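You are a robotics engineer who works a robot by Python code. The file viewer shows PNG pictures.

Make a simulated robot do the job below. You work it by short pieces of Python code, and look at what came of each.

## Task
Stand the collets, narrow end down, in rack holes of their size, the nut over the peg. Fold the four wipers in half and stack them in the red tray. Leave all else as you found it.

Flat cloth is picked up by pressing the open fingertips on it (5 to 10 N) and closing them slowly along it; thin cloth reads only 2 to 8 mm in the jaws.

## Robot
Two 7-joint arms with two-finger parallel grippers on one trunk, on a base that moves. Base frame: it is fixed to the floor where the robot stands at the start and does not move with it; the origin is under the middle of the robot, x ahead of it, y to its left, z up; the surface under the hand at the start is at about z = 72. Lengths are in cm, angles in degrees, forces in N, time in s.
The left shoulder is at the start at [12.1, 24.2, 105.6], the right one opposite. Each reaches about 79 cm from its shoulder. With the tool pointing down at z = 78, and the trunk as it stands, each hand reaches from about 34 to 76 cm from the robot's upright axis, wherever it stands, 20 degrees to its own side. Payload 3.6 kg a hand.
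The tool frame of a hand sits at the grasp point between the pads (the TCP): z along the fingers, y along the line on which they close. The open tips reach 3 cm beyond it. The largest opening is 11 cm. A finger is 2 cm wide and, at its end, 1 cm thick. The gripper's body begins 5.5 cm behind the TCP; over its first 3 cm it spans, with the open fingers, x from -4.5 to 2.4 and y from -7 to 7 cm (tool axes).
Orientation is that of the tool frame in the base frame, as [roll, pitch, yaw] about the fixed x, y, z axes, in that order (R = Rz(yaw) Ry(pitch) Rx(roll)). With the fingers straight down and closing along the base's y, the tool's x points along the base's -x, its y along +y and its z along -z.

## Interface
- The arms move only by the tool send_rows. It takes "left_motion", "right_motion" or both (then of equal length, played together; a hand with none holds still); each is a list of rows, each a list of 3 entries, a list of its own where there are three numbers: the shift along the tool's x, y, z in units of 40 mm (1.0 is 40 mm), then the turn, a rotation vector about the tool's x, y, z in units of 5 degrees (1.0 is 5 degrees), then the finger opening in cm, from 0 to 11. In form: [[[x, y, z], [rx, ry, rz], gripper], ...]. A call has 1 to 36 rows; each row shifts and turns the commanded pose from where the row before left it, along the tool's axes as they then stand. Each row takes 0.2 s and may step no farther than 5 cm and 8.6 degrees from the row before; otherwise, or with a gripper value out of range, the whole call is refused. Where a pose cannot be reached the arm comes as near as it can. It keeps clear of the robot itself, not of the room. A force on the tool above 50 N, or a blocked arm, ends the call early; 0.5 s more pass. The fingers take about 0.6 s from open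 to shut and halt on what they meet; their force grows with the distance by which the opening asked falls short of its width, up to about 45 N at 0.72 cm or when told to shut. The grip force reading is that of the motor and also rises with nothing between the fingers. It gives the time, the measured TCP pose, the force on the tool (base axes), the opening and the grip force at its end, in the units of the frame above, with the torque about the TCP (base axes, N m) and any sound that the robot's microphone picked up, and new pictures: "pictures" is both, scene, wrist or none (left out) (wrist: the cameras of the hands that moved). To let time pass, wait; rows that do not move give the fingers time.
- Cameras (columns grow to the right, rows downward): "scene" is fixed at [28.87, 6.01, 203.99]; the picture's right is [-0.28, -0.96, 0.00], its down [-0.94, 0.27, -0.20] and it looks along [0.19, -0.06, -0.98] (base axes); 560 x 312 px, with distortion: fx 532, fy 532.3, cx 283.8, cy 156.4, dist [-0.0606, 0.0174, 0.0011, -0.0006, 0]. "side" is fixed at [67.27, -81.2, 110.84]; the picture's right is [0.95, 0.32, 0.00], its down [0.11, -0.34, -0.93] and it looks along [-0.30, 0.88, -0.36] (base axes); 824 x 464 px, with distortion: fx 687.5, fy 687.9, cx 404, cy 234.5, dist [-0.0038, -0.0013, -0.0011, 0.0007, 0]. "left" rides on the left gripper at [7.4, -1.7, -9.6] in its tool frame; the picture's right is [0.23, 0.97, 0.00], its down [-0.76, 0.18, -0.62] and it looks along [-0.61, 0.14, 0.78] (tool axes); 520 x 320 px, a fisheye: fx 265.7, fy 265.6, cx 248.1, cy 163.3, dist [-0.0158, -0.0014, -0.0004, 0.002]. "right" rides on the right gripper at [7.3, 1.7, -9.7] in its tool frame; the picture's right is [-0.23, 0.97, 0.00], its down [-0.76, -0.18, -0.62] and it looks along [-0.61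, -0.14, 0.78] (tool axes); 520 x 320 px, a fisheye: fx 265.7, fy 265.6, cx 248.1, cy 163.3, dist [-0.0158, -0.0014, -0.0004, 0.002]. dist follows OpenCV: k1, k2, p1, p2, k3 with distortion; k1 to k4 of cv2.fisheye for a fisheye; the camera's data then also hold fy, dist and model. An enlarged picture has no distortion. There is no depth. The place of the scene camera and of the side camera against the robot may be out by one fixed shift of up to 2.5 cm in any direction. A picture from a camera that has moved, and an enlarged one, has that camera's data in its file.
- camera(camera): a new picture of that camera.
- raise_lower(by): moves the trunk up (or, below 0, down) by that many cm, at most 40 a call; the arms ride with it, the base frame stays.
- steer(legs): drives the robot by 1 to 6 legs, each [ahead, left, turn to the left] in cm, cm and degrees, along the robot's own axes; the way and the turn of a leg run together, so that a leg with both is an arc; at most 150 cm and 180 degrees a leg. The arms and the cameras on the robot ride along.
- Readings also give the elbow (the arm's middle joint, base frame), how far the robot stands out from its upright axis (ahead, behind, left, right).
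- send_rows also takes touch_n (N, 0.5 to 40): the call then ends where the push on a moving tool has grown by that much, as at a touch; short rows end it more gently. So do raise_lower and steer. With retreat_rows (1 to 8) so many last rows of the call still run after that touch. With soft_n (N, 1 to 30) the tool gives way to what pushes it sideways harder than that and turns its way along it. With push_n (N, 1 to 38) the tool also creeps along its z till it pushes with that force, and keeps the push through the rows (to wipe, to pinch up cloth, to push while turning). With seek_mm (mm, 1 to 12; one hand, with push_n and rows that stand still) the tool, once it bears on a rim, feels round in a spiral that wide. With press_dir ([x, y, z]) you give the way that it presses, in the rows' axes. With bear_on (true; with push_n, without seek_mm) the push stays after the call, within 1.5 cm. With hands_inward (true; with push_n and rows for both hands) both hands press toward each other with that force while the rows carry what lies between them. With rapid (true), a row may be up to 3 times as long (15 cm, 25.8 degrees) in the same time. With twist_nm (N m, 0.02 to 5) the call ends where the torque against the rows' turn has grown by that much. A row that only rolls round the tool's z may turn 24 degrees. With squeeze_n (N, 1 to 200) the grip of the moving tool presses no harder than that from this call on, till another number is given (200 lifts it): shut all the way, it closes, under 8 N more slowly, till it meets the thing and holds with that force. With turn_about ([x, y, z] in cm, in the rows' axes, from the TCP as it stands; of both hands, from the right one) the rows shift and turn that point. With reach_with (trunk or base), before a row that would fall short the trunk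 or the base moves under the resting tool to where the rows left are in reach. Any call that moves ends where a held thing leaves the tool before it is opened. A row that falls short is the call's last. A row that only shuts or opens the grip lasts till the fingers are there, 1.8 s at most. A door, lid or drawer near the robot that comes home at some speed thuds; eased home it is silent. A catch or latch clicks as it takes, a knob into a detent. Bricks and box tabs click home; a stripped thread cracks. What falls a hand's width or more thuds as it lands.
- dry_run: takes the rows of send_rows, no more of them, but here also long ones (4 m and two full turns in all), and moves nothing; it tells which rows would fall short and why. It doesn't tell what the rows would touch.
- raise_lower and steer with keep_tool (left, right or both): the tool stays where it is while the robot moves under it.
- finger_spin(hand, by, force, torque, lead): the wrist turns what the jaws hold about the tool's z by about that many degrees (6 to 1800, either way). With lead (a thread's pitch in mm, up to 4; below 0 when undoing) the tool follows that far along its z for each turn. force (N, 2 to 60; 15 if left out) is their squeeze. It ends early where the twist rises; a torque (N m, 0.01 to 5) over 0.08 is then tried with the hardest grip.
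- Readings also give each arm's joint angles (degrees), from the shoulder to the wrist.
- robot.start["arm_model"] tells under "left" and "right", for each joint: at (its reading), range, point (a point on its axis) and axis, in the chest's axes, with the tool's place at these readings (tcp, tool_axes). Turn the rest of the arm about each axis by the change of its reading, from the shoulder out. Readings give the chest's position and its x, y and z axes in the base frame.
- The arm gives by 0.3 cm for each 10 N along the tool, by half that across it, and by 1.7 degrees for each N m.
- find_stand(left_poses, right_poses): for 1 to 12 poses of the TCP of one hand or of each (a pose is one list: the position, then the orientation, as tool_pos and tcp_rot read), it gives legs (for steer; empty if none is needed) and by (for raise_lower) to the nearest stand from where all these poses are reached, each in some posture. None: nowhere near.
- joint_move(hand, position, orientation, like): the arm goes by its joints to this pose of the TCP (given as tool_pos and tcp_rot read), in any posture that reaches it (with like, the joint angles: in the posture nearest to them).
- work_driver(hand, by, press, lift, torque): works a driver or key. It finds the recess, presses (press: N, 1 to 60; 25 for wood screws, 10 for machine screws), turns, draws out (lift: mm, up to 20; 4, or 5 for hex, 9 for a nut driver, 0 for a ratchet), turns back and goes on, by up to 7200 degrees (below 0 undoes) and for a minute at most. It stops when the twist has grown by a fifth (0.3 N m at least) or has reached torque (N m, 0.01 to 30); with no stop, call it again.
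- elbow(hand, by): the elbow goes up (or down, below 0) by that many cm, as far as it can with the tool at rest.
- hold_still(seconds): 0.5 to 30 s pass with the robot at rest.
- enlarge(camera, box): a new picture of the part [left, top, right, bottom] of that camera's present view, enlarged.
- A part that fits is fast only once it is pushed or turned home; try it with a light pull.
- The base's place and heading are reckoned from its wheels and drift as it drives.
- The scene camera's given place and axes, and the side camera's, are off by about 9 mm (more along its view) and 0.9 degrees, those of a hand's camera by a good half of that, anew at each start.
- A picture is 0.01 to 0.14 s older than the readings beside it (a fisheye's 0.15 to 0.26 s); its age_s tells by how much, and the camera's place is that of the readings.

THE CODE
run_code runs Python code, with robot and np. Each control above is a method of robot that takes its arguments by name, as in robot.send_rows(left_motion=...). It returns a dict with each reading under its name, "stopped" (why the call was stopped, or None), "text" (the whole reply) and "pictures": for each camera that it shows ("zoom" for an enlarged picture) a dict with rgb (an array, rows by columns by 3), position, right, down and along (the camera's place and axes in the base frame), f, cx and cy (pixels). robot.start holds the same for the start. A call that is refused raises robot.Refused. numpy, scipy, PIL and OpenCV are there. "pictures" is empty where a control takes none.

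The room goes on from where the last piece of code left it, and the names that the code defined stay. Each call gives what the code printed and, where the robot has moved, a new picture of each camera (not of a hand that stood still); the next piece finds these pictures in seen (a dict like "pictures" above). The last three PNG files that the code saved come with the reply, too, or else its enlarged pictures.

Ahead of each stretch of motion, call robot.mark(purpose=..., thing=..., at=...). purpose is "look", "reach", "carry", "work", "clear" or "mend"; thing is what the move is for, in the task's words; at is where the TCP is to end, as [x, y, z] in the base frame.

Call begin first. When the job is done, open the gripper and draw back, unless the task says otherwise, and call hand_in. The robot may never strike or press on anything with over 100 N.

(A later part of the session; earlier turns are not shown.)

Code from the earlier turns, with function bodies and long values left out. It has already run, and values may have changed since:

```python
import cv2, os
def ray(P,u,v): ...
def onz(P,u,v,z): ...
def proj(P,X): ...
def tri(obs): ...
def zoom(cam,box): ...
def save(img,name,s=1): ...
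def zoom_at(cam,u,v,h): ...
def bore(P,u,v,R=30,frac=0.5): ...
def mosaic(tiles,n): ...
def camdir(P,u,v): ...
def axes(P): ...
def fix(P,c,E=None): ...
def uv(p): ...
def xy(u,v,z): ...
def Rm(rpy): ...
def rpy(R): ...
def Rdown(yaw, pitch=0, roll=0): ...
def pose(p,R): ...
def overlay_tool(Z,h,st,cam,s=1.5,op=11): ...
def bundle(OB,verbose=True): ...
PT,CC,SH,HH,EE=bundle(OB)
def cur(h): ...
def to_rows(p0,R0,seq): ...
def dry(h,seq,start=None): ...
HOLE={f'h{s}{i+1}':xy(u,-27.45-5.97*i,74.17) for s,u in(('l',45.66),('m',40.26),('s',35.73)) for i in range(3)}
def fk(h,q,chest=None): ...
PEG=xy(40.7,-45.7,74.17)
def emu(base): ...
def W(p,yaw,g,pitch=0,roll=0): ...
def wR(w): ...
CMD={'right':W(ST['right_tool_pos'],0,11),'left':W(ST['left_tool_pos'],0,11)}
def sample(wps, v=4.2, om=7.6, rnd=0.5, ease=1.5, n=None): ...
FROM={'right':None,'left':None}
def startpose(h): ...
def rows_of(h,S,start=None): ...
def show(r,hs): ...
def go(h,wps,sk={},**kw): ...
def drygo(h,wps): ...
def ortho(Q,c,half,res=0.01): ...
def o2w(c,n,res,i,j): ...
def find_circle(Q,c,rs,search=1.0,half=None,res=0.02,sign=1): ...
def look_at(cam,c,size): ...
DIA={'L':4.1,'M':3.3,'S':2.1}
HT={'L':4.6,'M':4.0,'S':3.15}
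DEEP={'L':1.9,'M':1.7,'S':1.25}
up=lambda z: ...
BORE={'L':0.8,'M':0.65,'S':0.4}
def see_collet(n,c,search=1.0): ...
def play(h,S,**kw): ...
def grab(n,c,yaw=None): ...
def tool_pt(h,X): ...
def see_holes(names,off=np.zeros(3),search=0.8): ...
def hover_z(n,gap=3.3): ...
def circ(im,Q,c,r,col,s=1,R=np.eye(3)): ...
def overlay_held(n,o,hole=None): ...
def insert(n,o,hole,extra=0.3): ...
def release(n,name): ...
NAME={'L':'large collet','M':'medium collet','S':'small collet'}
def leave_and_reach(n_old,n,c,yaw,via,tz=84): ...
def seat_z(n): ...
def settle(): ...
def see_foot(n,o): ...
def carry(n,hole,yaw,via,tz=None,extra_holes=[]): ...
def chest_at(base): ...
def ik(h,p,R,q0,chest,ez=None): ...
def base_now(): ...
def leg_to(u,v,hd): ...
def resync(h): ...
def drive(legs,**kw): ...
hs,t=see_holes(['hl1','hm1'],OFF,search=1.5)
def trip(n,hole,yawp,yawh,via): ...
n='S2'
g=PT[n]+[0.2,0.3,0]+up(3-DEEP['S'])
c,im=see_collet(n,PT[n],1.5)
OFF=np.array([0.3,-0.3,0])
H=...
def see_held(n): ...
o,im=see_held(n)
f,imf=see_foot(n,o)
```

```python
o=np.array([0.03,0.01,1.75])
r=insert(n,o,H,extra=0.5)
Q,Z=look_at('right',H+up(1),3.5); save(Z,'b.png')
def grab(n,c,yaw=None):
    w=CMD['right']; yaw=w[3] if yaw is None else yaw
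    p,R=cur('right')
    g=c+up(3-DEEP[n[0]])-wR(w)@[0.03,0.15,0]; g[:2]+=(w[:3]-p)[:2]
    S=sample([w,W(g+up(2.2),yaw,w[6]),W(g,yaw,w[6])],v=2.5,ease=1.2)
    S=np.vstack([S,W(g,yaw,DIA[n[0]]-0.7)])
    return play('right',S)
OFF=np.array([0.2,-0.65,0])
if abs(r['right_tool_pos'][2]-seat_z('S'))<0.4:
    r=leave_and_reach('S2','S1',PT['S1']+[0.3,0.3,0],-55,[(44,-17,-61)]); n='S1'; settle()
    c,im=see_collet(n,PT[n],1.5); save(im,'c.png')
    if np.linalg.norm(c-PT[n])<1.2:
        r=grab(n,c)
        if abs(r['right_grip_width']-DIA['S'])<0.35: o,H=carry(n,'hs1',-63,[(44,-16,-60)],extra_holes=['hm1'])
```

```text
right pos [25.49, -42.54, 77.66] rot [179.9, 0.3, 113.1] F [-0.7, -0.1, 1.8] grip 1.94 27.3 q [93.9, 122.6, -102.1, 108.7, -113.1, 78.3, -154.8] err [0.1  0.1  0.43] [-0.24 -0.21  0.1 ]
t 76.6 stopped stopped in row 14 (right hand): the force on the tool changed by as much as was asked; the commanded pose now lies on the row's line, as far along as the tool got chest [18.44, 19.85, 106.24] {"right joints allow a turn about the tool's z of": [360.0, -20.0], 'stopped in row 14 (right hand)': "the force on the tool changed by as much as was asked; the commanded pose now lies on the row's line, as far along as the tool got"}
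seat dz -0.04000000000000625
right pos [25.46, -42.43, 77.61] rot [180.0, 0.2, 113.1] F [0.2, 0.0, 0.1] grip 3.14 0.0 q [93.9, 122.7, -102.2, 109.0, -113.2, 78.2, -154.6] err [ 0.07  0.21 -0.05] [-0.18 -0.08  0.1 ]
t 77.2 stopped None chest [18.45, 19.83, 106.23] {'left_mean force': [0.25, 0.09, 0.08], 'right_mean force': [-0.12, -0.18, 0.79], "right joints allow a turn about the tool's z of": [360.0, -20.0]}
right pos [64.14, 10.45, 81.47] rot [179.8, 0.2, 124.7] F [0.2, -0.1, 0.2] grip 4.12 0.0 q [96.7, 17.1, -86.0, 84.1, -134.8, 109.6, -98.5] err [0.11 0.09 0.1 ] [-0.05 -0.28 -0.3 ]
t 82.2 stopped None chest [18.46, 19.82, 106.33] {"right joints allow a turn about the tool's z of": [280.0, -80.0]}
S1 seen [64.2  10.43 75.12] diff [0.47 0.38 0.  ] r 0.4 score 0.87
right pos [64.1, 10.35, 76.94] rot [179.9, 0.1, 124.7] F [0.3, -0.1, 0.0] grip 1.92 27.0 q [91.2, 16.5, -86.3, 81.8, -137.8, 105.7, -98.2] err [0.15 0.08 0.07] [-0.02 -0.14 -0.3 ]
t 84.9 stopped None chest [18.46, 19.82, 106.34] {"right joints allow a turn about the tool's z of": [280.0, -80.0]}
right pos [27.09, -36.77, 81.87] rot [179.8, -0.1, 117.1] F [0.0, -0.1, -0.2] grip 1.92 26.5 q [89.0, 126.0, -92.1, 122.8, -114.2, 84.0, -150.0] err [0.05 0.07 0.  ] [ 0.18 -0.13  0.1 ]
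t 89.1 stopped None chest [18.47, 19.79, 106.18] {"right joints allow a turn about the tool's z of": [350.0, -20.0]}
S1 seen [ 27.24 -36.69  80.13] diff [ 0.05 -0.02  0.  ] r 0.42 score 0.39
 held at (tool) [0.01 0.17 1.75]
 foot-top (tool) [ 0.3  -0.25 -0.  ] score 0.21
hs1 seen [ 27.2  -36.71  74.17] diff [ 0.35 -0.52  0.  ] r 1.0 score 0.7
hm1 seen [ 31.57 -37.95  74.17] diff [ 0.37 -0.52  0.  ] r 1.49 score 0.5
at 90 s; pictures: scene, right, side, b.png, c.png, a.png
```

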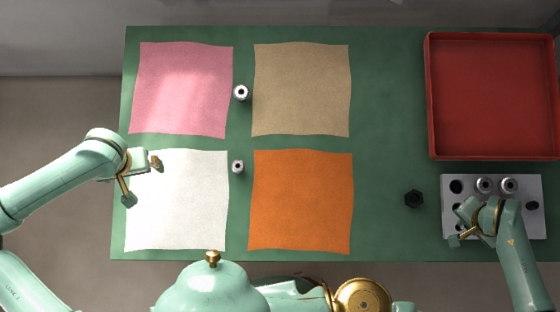

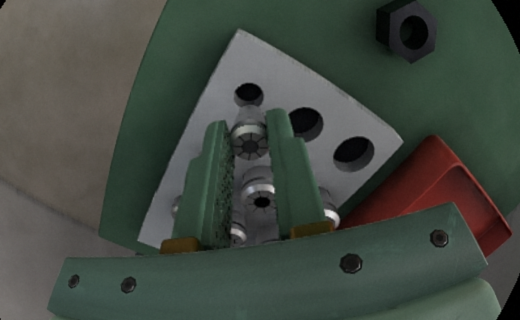

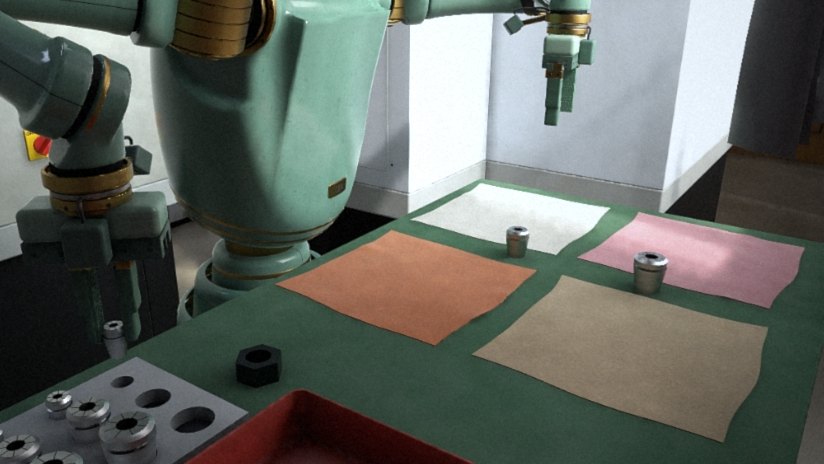

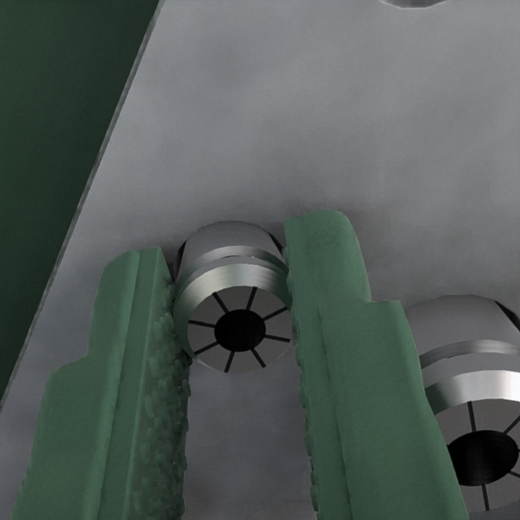

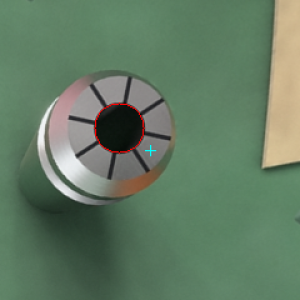

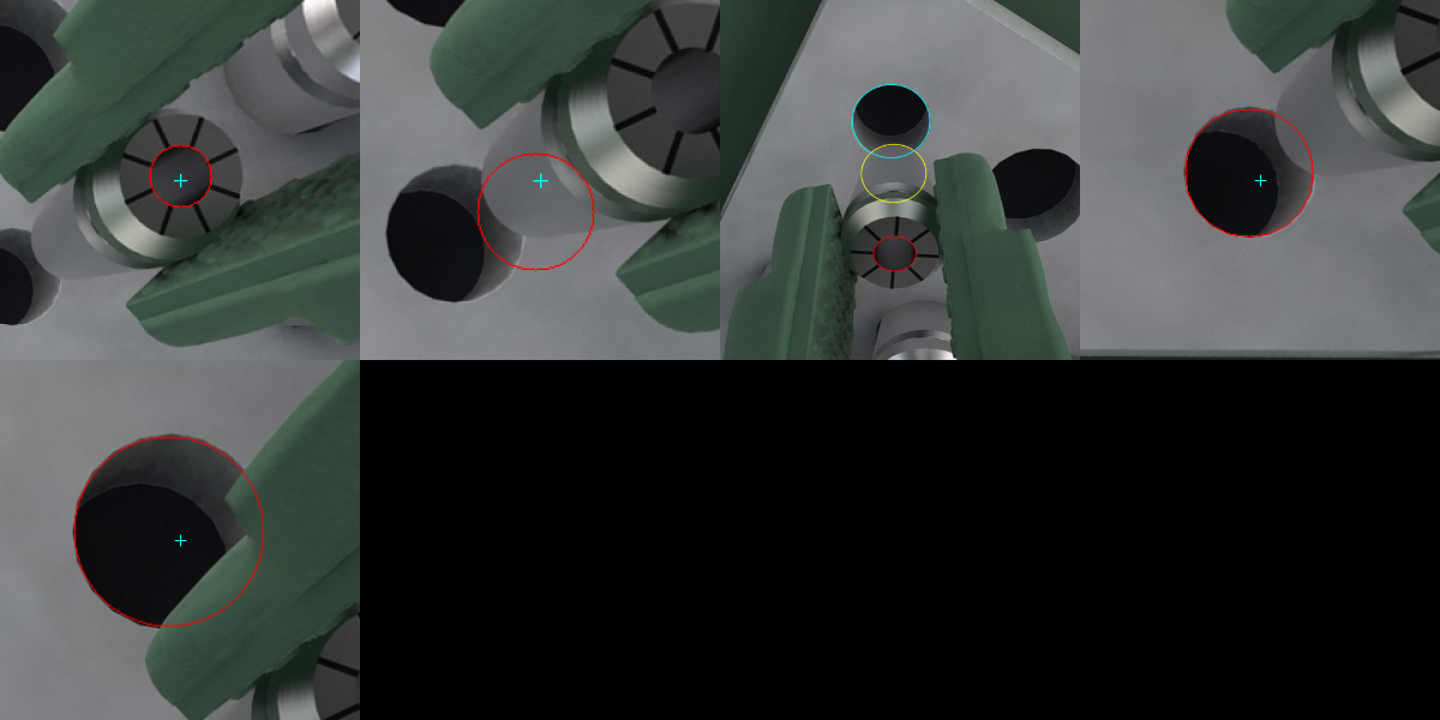

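```python
r=insert(n,o,H,extra=0.5)
Q,Z=look_at('right',H+up(1),3.5); save(Z,'b.png')
if abs(r['right_tool_pos'][2]-seat_z('S'))<0.4:
    r=leave_and_reach('S1','M1',PT['M1']+[0.25,0.25,0],-58,[(44,-16,-61)]); n='M1'; settle()
    c,im=see_collet(n,PT[n],1.5); save(im,'c.png')
    if np.linalg.norm(c-PT[n])<1.2:
        r=grab(n,c)
        if abs(r['right_grip_width']-DIA['M'])<0.35: o,H=carry(n,'hm1',-61,[(45,-15,-60)],extra_holes=['hl1'])
```

```text
right pos [27.08, -36.82, 77.64] rot [179.8, 0.0, 117.2] F [1.3, -0.4, 1.2] grip 1.92 26.9 q [91.2, 122.9, -101.5, 120.7, -116.9, 76.6, -145.8] err [0.08 0.03 0.41] [ 0.09 -0.18  0.2 ]
t 92.8 stopped stopped in row 13 (right hand): the force on the tool changed by as much as was asked; the commanded pose now lies on the row's line, as far along as the tool got chest [18.4, 19.83, 106.35] {"right joints allow a turn about the tool's z of": [350.0, -30.0], 'stopped in row 13 (right hand)': "the force on the tool changed by as much as was asked; the commanded pose now lies on the row's line, as far along as the tool got"}
seat dz -0.060000000000002274
right pos [27.06, -36.82, 77.62] rot [179.8, 0.0, 117.2] F [0.4, 0.0, 0.2] grip 3.12 0.2 q [91.2, 122.9, -101.4, 120.7, -116.9, 76.6, -145.8] err [ 0.06  0.03 -0.02] [ 0.09 -0.18  0.2 ]
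t 93.5 stopped None chest [18.4, 19.82, 106.35] {'left_mean force': [0.18, -0.01, 0.26], 'right_mean force': [0.66, -0.08, 0.63], "right joints allow a turn about the tool's z of": [350.0, -30.0]}
right pos [56.13, 11.55, 81.75] rot [-179.9, 0.0, 121.7] F [0.4, -0.2, -0.1] grip 5.49 0.1 q [94.3, 21.5, -85.2, 104.1, -138.2, 113.9, -82.6] err [ 0.1   0.12 -0.01] [-0.05  0.08 -0.3 ]
t 97.3 stopped None chest [18.42, 19.82, 106.33] {"right joints allow a turn about the tool's z of": [270.0, -100.0]}
M1 seen [56.18 11.58 75.96] diff [0.39 0.4  0.  ] r 0.64 score 0.86
right pos [56.14, 11.44, 77.28] rot [-179.9, -0.1, 122.2] F [0.3, -0.1, 0.0] grip 3.17 35.0 q [88.9, 21.5, -86.7, 102.2, -141.8, 110.0, -82.6] err [0.17 0.09 0.02] [0.03 0.14 0.2 ]
t 99.7 stopped None chest [18.44, 19.83, 106.32] {"right joints allow a turn about the tool's z of": [270.0, -100.0]}
right pos [31.57, -37.96, 82.28] rot [-179.9, 0.1, 119.1] F [0.3, 0.2, -1.1] grip 3.17 35.1 q [89.1, 117.5, -88.9, 117.1, -115.2, 87.9, -150.4] err [0.17 0.12 0.01] [-0.14  0.04  0.1 ]
t 104.1 stopped None chest [18.42, 19.81, 106.32] {"right joints allow a turn about the tool's z of": [350.0, -20.0]}
M1 seen [ 31.59 -37.82  80.91] diff [-0.    0.03  0.  ] r 0.67 score 0.35
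 held at (tool) [0.08 0.15 1.3 ]
 foot-top (tool) [-0.    0.01 -0.  ] score 0.33
hm1 seen [ 31.63 -37.97  74.17] diff [ 0.43 -0.54  0.  ] r 1.51 score 0.54
hl1 seen [ 36.78 -39.46  74.17] diff [ 0.39 -0.55  0.  ] r 1.83 score 0.41
at 105 s; pictures: scene, right, side, b.png, c.png, a.png
```

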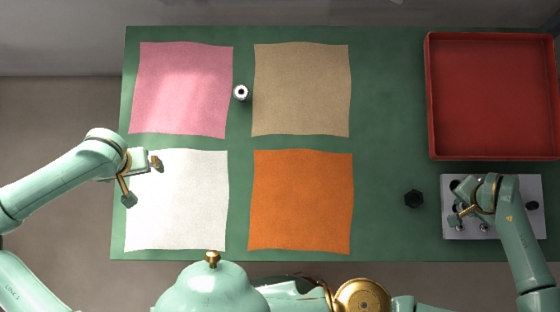

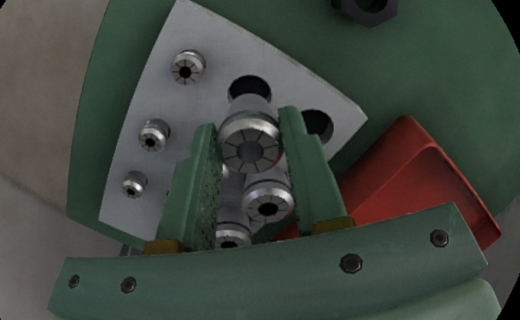

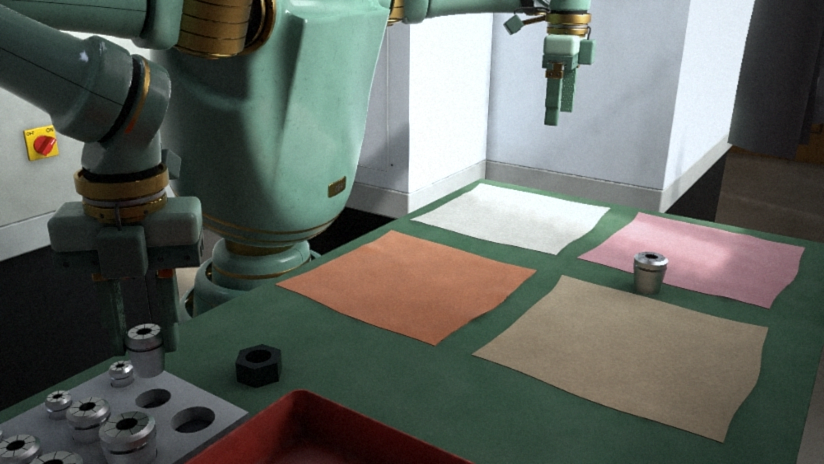

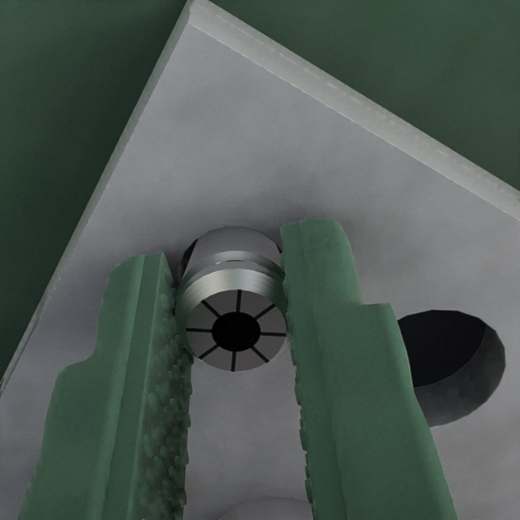

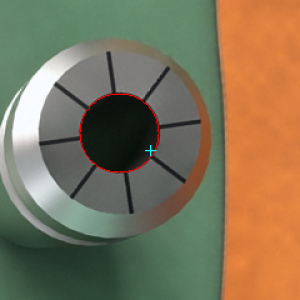

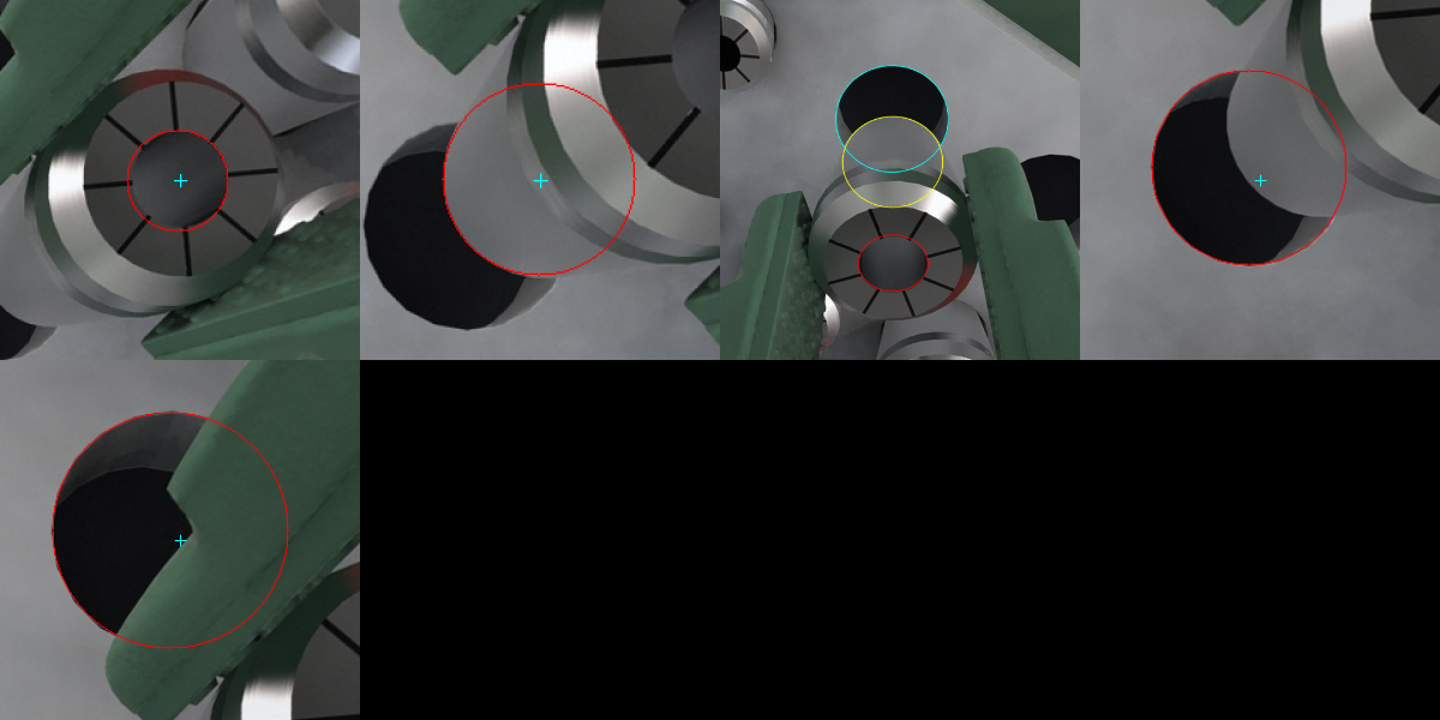

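```python
r=insert(n,o,H,extra=0.5)
Q,Z=look_at('right',H+up(1),3.5); save(Z,'b.png')
OFF=np.array([0.2,-0.75,0])
if abs(r['right_tool_pos'][2]-seat_z('M'))<0.4:
    r=leave_and_reach('M1','L1',PT['L1']+[0.25,0.25,0],-56,[(52,-17,-59)]); n='L1'; settle()
    c,im=see_collet(n,PT[n],1.5); save(im,'c.png')
    if np.linalg.norm(c-PT[n])<1.2:
        r=grab(n,c)
        if abs(r['right_grip_width']-DIA['L'])<0.35: o,H=carry(n,'hl1',-61,[(54,-17,-59)])
```

```text
right pos [31.61, -38.09, 78.01] rot [-179.9, 0.1, 119.1] F [0.9, 0.0, 1.0] grip 3.17 35.2 q [90.3, 114.8, -97.3, 115.0, -116.0, 79.6, -146.5] err [0.18 0.14 0.39] [-0.14  0.04  0.1 ]
t 107.9 stopped stopped in row 14 (right hand): the force on the tool changed by as much as was asked; the commanded pose now lies on the row's line, as far along as the tool got chest [18.47, 19.81, 106.26] {"right joints allow a turn about the tool's z of": [350.0, -30.0], 'stopped in row 14 (right hand)': "the force on the tool changed by as much as was asked; the commanded pose now lies on the row's line, as far along as the tool got"}
seat dz -0.0899999999999892
right pos [31.54, -38.09, 77.97] rot [-179.9, 0.1, 119.1] F [0.0, 0.2, -0.3] grip 4.28 0.0 q [90.3, 114.9, -97.4, 115.1, -116.0, 79.5, -146.4] err [ 0.11  0.14 -0.04] [-0.14  0.04  0.1 ]
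t 108.4 stopped None chest [18.48, 19.79, 106.25] {'left_mean force': [0.3, 0.09, 0.18], 'right_mean force': [0.49, 0.13, 0.21], "right joints allow a turn about the tool's z of": [350.0, -30.0]}
right pos [73.89, 5.83, 82.2] rot [180.0, 0.0, 123.9] F [0.3, 0.1, -0.1] grip 6.27 0.0 q [99.0, 8.4, -84.2, 50.2, -133.1, 108.1, -122.1] err [0.12 0.1  0.04] [ 0.  -0.  -0.1]
t 112.6 stopped None chest [18.44, 19.82, 106.34] {"right joints allow a turn about the tool's z of": [300.0, -50.0]}
L1 seen [74.05  5.77 76.56] diff [0.53 0.3  0.  ] r 0.8 score 0.89
right pos [73.94, 5.65, 77.71] rot [-180.0, -0.1, 123.9] F [0.7, -0.3, 0.0] grip 3.93 31.3 q [94.7, 7.2, -84.4, 46.9, -133.2, 102.7, -121.5] err [0.12 0.11 0.05] [ 0.08  0.06 -0.1 ]
t 115.4 stopped None chest [18.45, 19.83, 106.34] {"right joints allow a turn about the tool's z of": [300.0, -50.0]}
right pos [36.71, -39.55, 82.72] rot [179.8, -0.1, 118.9] F [0.2, 0.1, -1.8] grip 3.93 30.9 q [90.2, 108.0, -86.3, 108.2, -116.3, 92.5, -151.4] err [0.12 0.11 0.05] [ 0.18 -0.13 -0.1 ]
t 120.0 stopped None chest [18.43, 19.79, 106.39] {"right joints allow a turn about the tool's z of": [350.0, -20.0]}
L1 seen [ 36.8  -39.37  81.62] diff [-0.01  0.08  0.  ] r 0.83 score 0.38
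 held at (tool) [0.12 0.17 1.1 ]
 foot-top (tool) [0.   0.01 0.  ] score 0.33
hl1 seen [ 36.83 -39.45  74.17] diff [ 0.44 -0.54  0.  ] r 1.85 score 0.57
at 121 s; pictures: scene, right, side, b.png, c.png, a.png
```

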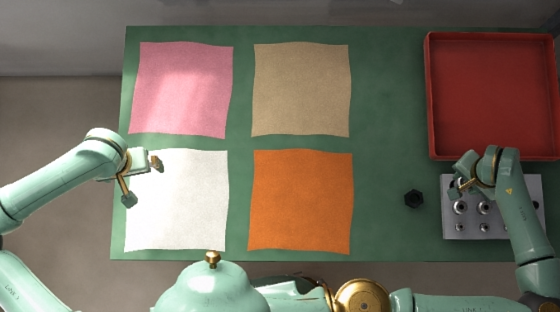

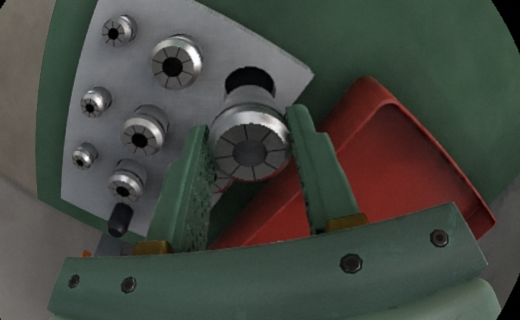

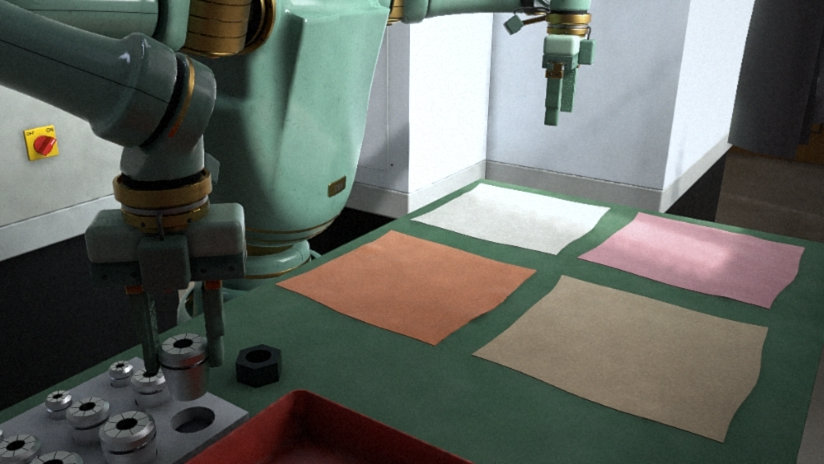

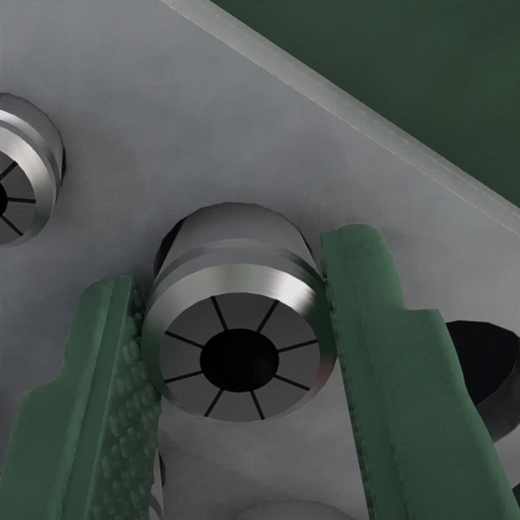

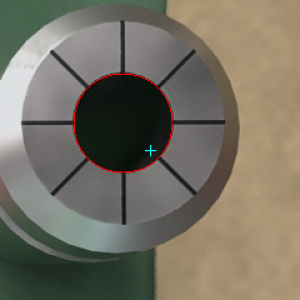

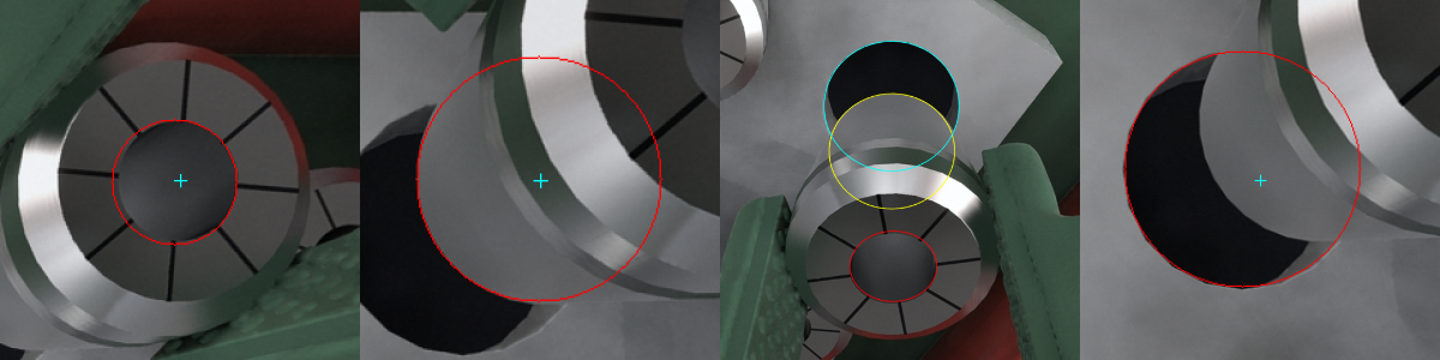

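```python
Qp1,Zp1=look_at('right',PEG+up(2),3.5); Zp2=zoom('scene',[510,185,556,225]); 
r=insert(n,o,H,extra=0.5)
save(np.hstack([cv2.resize(Zp1['rgb'],(520,520)),cv2.copyMakeBorder(Zp2['rgb'],0,208,0,0,0)]),'b.png')
DIA['N']=4.2; HT['N']=2.2; DEEP['N']=1.75; NAME['N']='nut'; BORE['N']=1.3
if abs(r['right_tool_pos'][2]-seat_z('L'))<0.4:
    w=release('L1','large collet'); play('right',[w])
    g=PT['nut']+[0.25,-0.4,0]+up(3-DEEP['N'])
    robot.mark(purpose='reach',thing='nut',at=list(map(float,g)))
    r=go('right',[W([w[0],w[1],83],w[3],w[6]),W([g[0],g[1]-2,82.6],-68,6.5),W(g+up(5.5),-69.6,6.5)]); settle()
    Q,Z=look_at('right',PT['nut'],4); im=ortho(Q,PT['nut'],3.5,0.01); save(np.clip(255*(im/255.)**0.5*1.3,0,255),'a.png')
```

```text
right pos [36.79, -39.62, 78.44] rot [179.8, 0.0, 118.9] F [-0.1, 0.6, -0.9] grip 3.93 30.8 q [88.3, 105.6, -92.4, 106.3, -114.5, 82.6, -147.1] err [0.17 0.11 0.42] [ 0.1  -0.18 -0.1 ]
t 123.8 stopped stopped in row 14 (right hand): the force on the tool changed by as much as was asked; the commanded pose now lies on the row's line, as far along as the tool got chest [18.41, 19.81, 106.39] {"right joints allow a turn about the tool's z of": [350.0, -20.0], 'stopped in row 14 (right hand)': "the force on the tool changed by as much as was asked; the commanded pose now lies on the row's line, as far along as the tool got"}
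seat dz -0.05999999999998806
right pos [36.77, -39.63, 78.43] rot [179.8, -0.1, 118.9] F [0.0, 0.2, -0.1] grip 5.15 0.0 q [88.3, 105.6, -92.4, 106.2, -114.4, 82.6, -147.1] err [ 0.15  0.1  -0.01] [ 0.18 -0.13 -0.1 ]
t 124.7 stopped None chest [18.42, 19.8, 106.39] {'left_mean force': [0.23, 0.0, 0.24], 'right_mean force': [0.18, 0.27, -0.05], "right joints allow a turn about the tool's z of": [350.0, -20.0]}
right pos [36.92, -28.25, 80.86] rot [179.8, 0.1, 110.6] F [0.0, 0.1, -0.1] grip 6.54 0.0 q [89.0, 106.3, -89.1, 129.7, -122.7, 88.9, -117.6] err [ 0.14  0.15 -0.03] [-0.02 -0.22  0.2 ]
t 126.5 stopped None chest [18.41, 19.81, 106.41] {"right joints allow a turn about the tool's z of": [320.0, -50.0]}
at 127 s; pictures: scene, right, side, b.png, a.png
```

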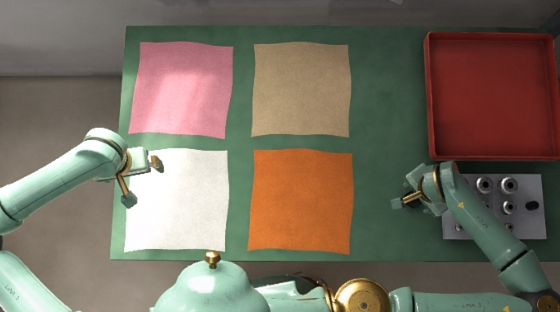

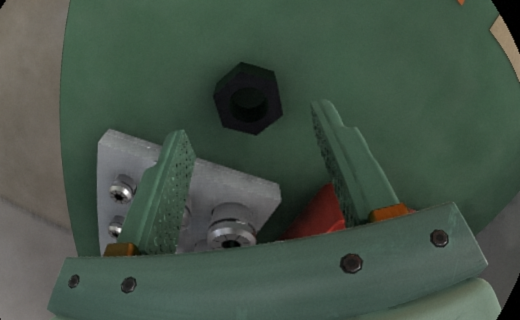

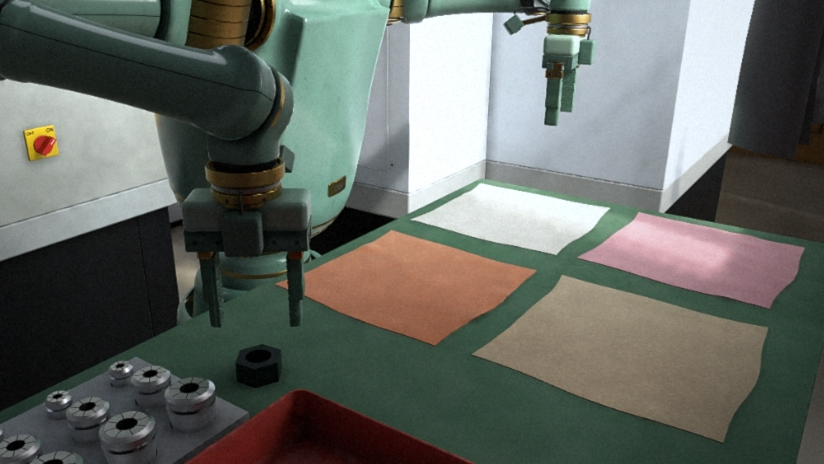

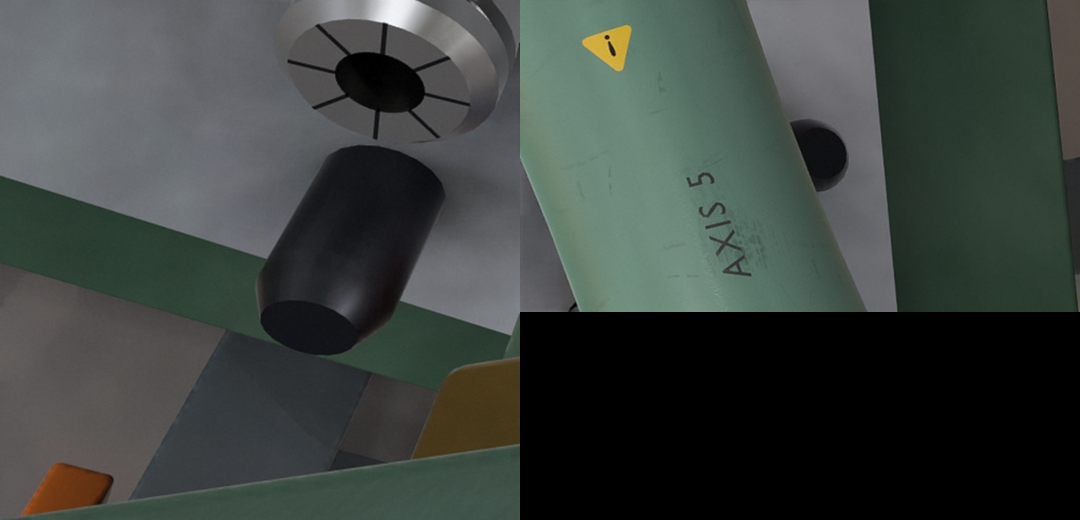

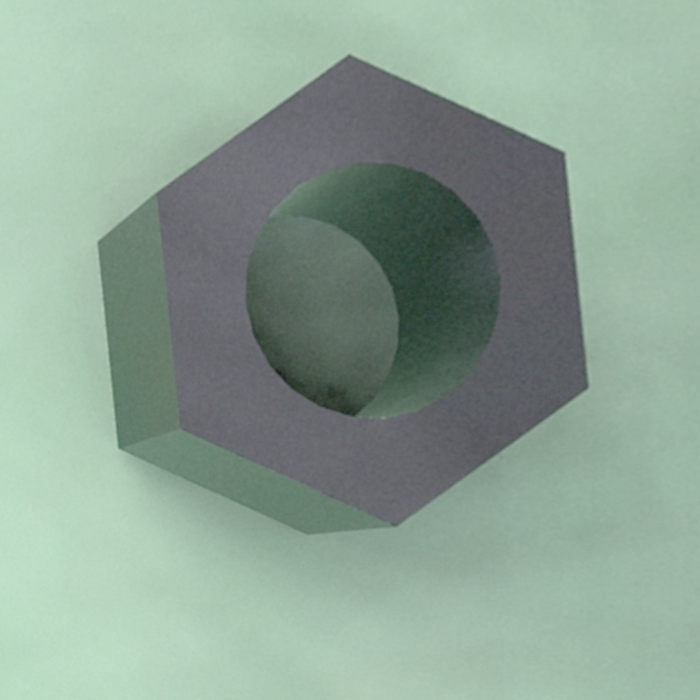

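```python
def cfit(P):
    P=np.array(P)[:,:2]; A=np.c_[2*P,np.ones(len(P))]; s=np.linalg.lstsq(A,(P**2).sum(1),rcond=None)[0]; return s[:2],np.sqrt(s[2]+s[:2]@s[:2])
print('base',cfit([onz(Qp1,a,b,74.17) for a,b in[(335,152),(352,146),(385,146),(420,160),(440,178),(445,192)]]))
for z in(77.2,77.7,78.2,78.7): print(z,cfit([onz(Qp1,a,b,z) for a,b in[(260,318),(285,300),(330,305),(359,333),(335,354),(290,349)]]))
c=o2w(PT['nut'],700,0.01,373,290); print(c,c-PT['nut'])
DIA['N']=4.1; BORE['N']=1.27
r=grab('N',c,-70.3)
```

```text
base (array([ 27.34, -55.16]), np.float64(1.0951531757956139))
77.2 (array([ 27.24, -55.42]), np.float64(0.8171493697401553))
77.7 (array([ 27.51, -54.61]), np.float64(0.7883946938230414))
78.2 (array([ 27.78, -53.81]), np.float64(0.7596400179043414))
78.7 (array([ 28.05, -53.  ]), np.float64(0.7308853419869793))
[ 37.03 -28.38  74.14] [ 0.51 -0.39  0.  ]
right pos [36.89, -28.46, 75.36] rot [179.8, -0.1, 109.7] F [0.4, 0.3, -0.1] grip 4.1 29.3 q [85.0, 102.4, -96.5, 125.9, -124.7, 77.0, -110.5] err [ 0.14  0.13 -0.03] [ 0.16 -0.15 -0.  ]
t 128.7 stopped None chest [18.41, 19.81, 106.41] {"right joints allow a turn about the tool's z of": [290.0, -60.0]}
at 129 s; pictures: scene, right, side
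```

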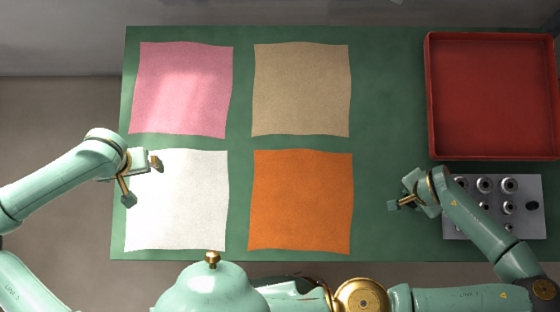

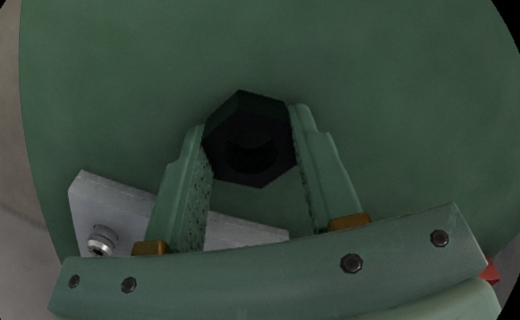

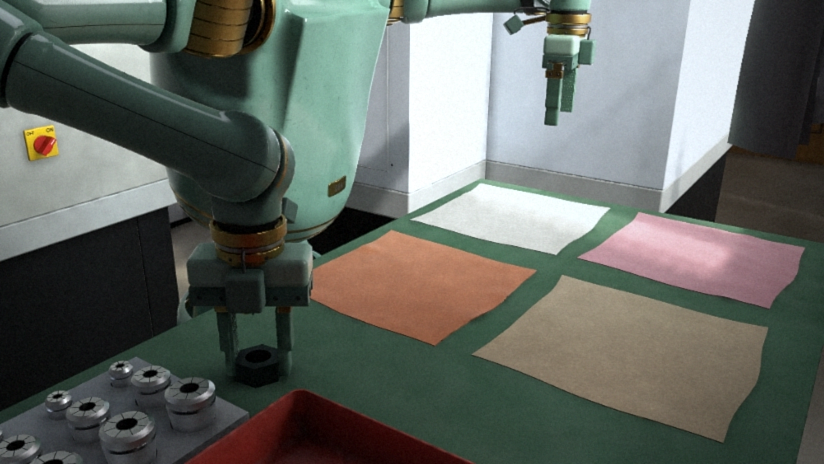

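```python
PG=np.array([27.34,-55.16,74.17]); w=CMD['right']; gr=w[6]; T=PG-[0.2,0.15,0]
robot.mark(purpose='carry',thing='nut',at=[float(T[0]),float(T[1]),77.6])
r=go('right',[W([w[0],w[1],82.5],w[3],gr),W([34.5,-35,84.2],-79,gr),W([T[0],T[1],84.4],-106,gr),W([T[0],T[1],83.6],-106,gr)]); settle()
p,R=cur('right'); Q,Z=look_at('right',PG,3.5)
cp,rp,s,im=find_circle(Q,PG,[1.1],search=0.7,half=2.8); print(cp,cp-PG,s)
top=p+R@[0.05,0.14,3-DEEP['N']]; Q2,Z2=look_at('right',top,3.5); im2=ortho(Q2,top,3.0,0.01); im2=np.clip(255*(im2/255.)**0.5*1.3,0,255).astype(np.uint8)
save(np.hstack([cv2.resize(im,(600,600)),im2]),'a.png')
```

```text
right pos [27.19, -55.17, 83.63] rot [-180.0, 0.0, 74.1] F [0.2, 0.4, -1.6] grip 4.08 44.2 q [90.3, 109.4, -88.7, 73.4, -109.0, 93.7, -144.3] err [0.05 0.14 0.03] [0.  0.  0.1]
t 131.2 stopped None chest [18.42, 19.79, 106.38] {"right joints allow a turn about the tool's z of": [340.0, -30.0]}
[ 27.28 -55.4   74.17] [-0.06 -0.24  0.  ] 0.40730318427085876
at 132 s; pictures: scene, right, side, a.png
```

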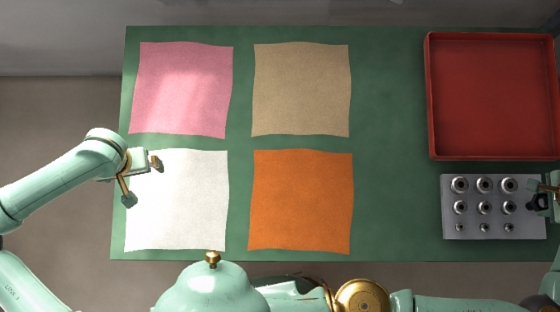

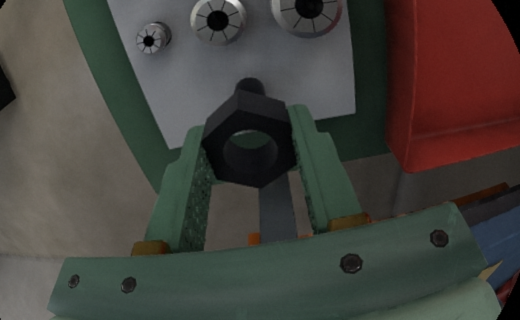

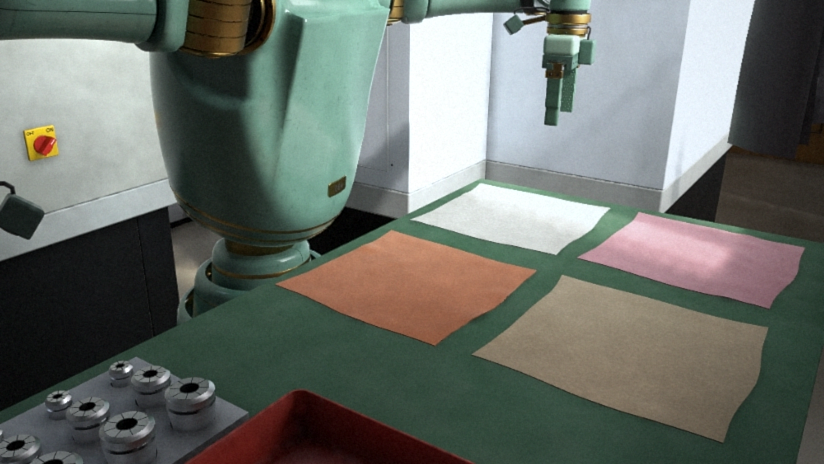

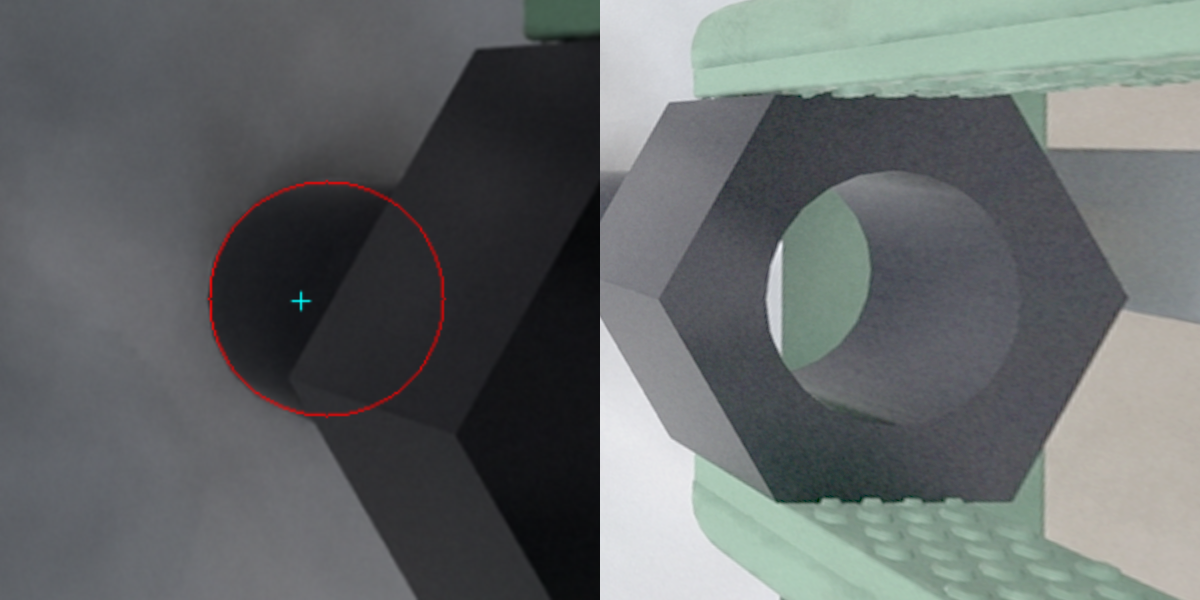

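```python
cn=o2w(top,600,0.01,294,297.5); d=cp-cn; d[2]=0; print(d)
w=CMD['right']; yaw,gr=w[3],w[6]; tgt=w[:3]+d; tgt[2]=77.61
S=np.vstack([sample([w,W(tgt+up(4.4),yaw,gr),W(tgt+up(0.6),yaw,gr)],v=0.45,ease=0.5,rnd=1.0)]+[W(tgt+up(z),yaw,gr) for z in np.arange(0.4,-0.51,-0.175)])
r=play('right',S,touch_n=5); print('seat dz',r['right_tool_pos'][2]-77.61)
if r['stopped']: CMD['right'][2]=r['right_tool_pos'][2]; FROM['right']=(CMD['right'][:3].copy(),wR(CMD['right']))
Q,Z=look_at('right',PG+up(1.5),4); save(255*(Z['rgb']/255.)**0.6,'b.png')
```

```text
[-0.18 -0.29  0.  ]
right pos [27.16, -55.51, 77.61] rot [180.0, 0.1, 74.2] F [0.1, 0.9, -0.6] grip 4.08 44.0 q [91.6, 105.6, -101.0, 69.5, -99.9, 80.6, -141.3] err [0.2  0.09 0.47] [-0.1   0.03  0.2 ]
t 136.0 stopped stopped in row 19 (right hand): the force on the tool changed by as much as was asked; the commanded pose now lies on the row's line, as far along as the tool got chest [18.42, 19.8, 106.38] {"right joints allow a turn about the tool's z of": [310.0, -30.0], 'stopped in row 19 (right hand)': "the force on the tool changed by as much as was asked; the commanded pose now lies on the row's line, as far along as the tool got"}
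seat dz 0.0
at 136 s; pictures: scene, right, side, b.png
```

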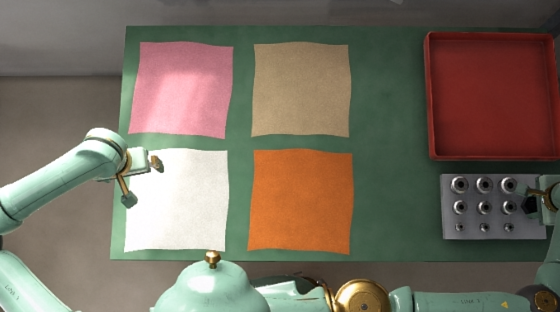

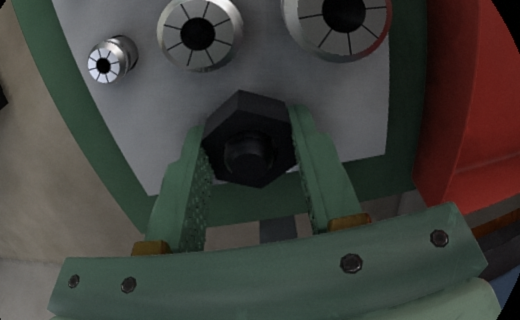

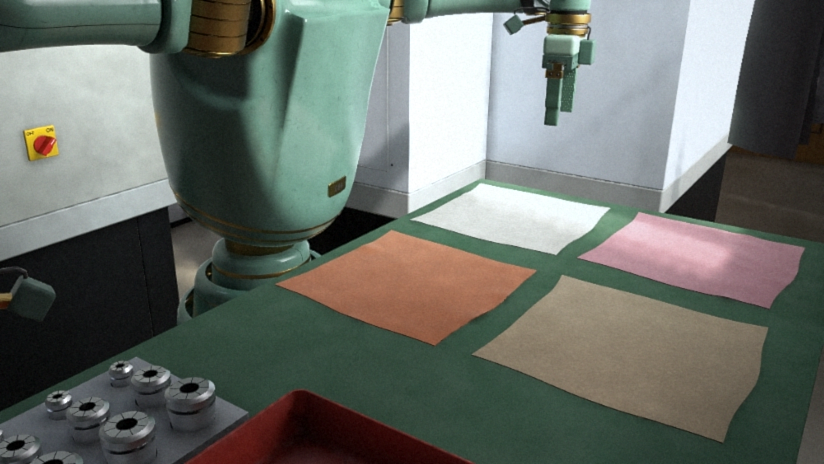

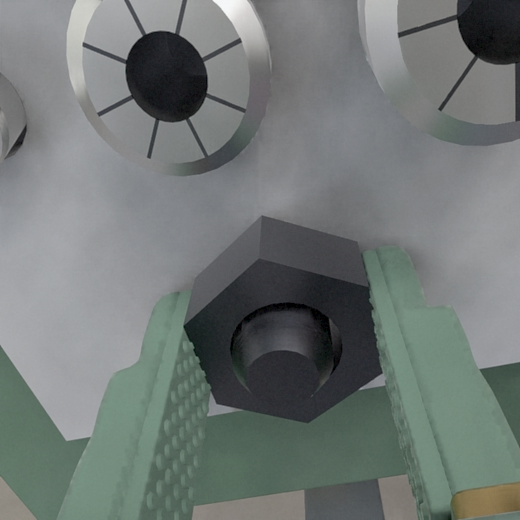

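```python
ZR1=zoom('right',[0,0,520,320]); save((255*(ZR1['rgb']/255.)**0.6),'a.png',2)
ZR2=zoom('right',[360,120,520,320]); save((255*(ZR2['rgb']/255.)**0.6),'b.png',2)
ZR3=zoom('side',[120,120,460,400]); save((255*(ZR3['rgb']/255.)**0.6),'c.png',1.6)
```

```text
at 136 s; pictures: a.png, b.png, c.png
```

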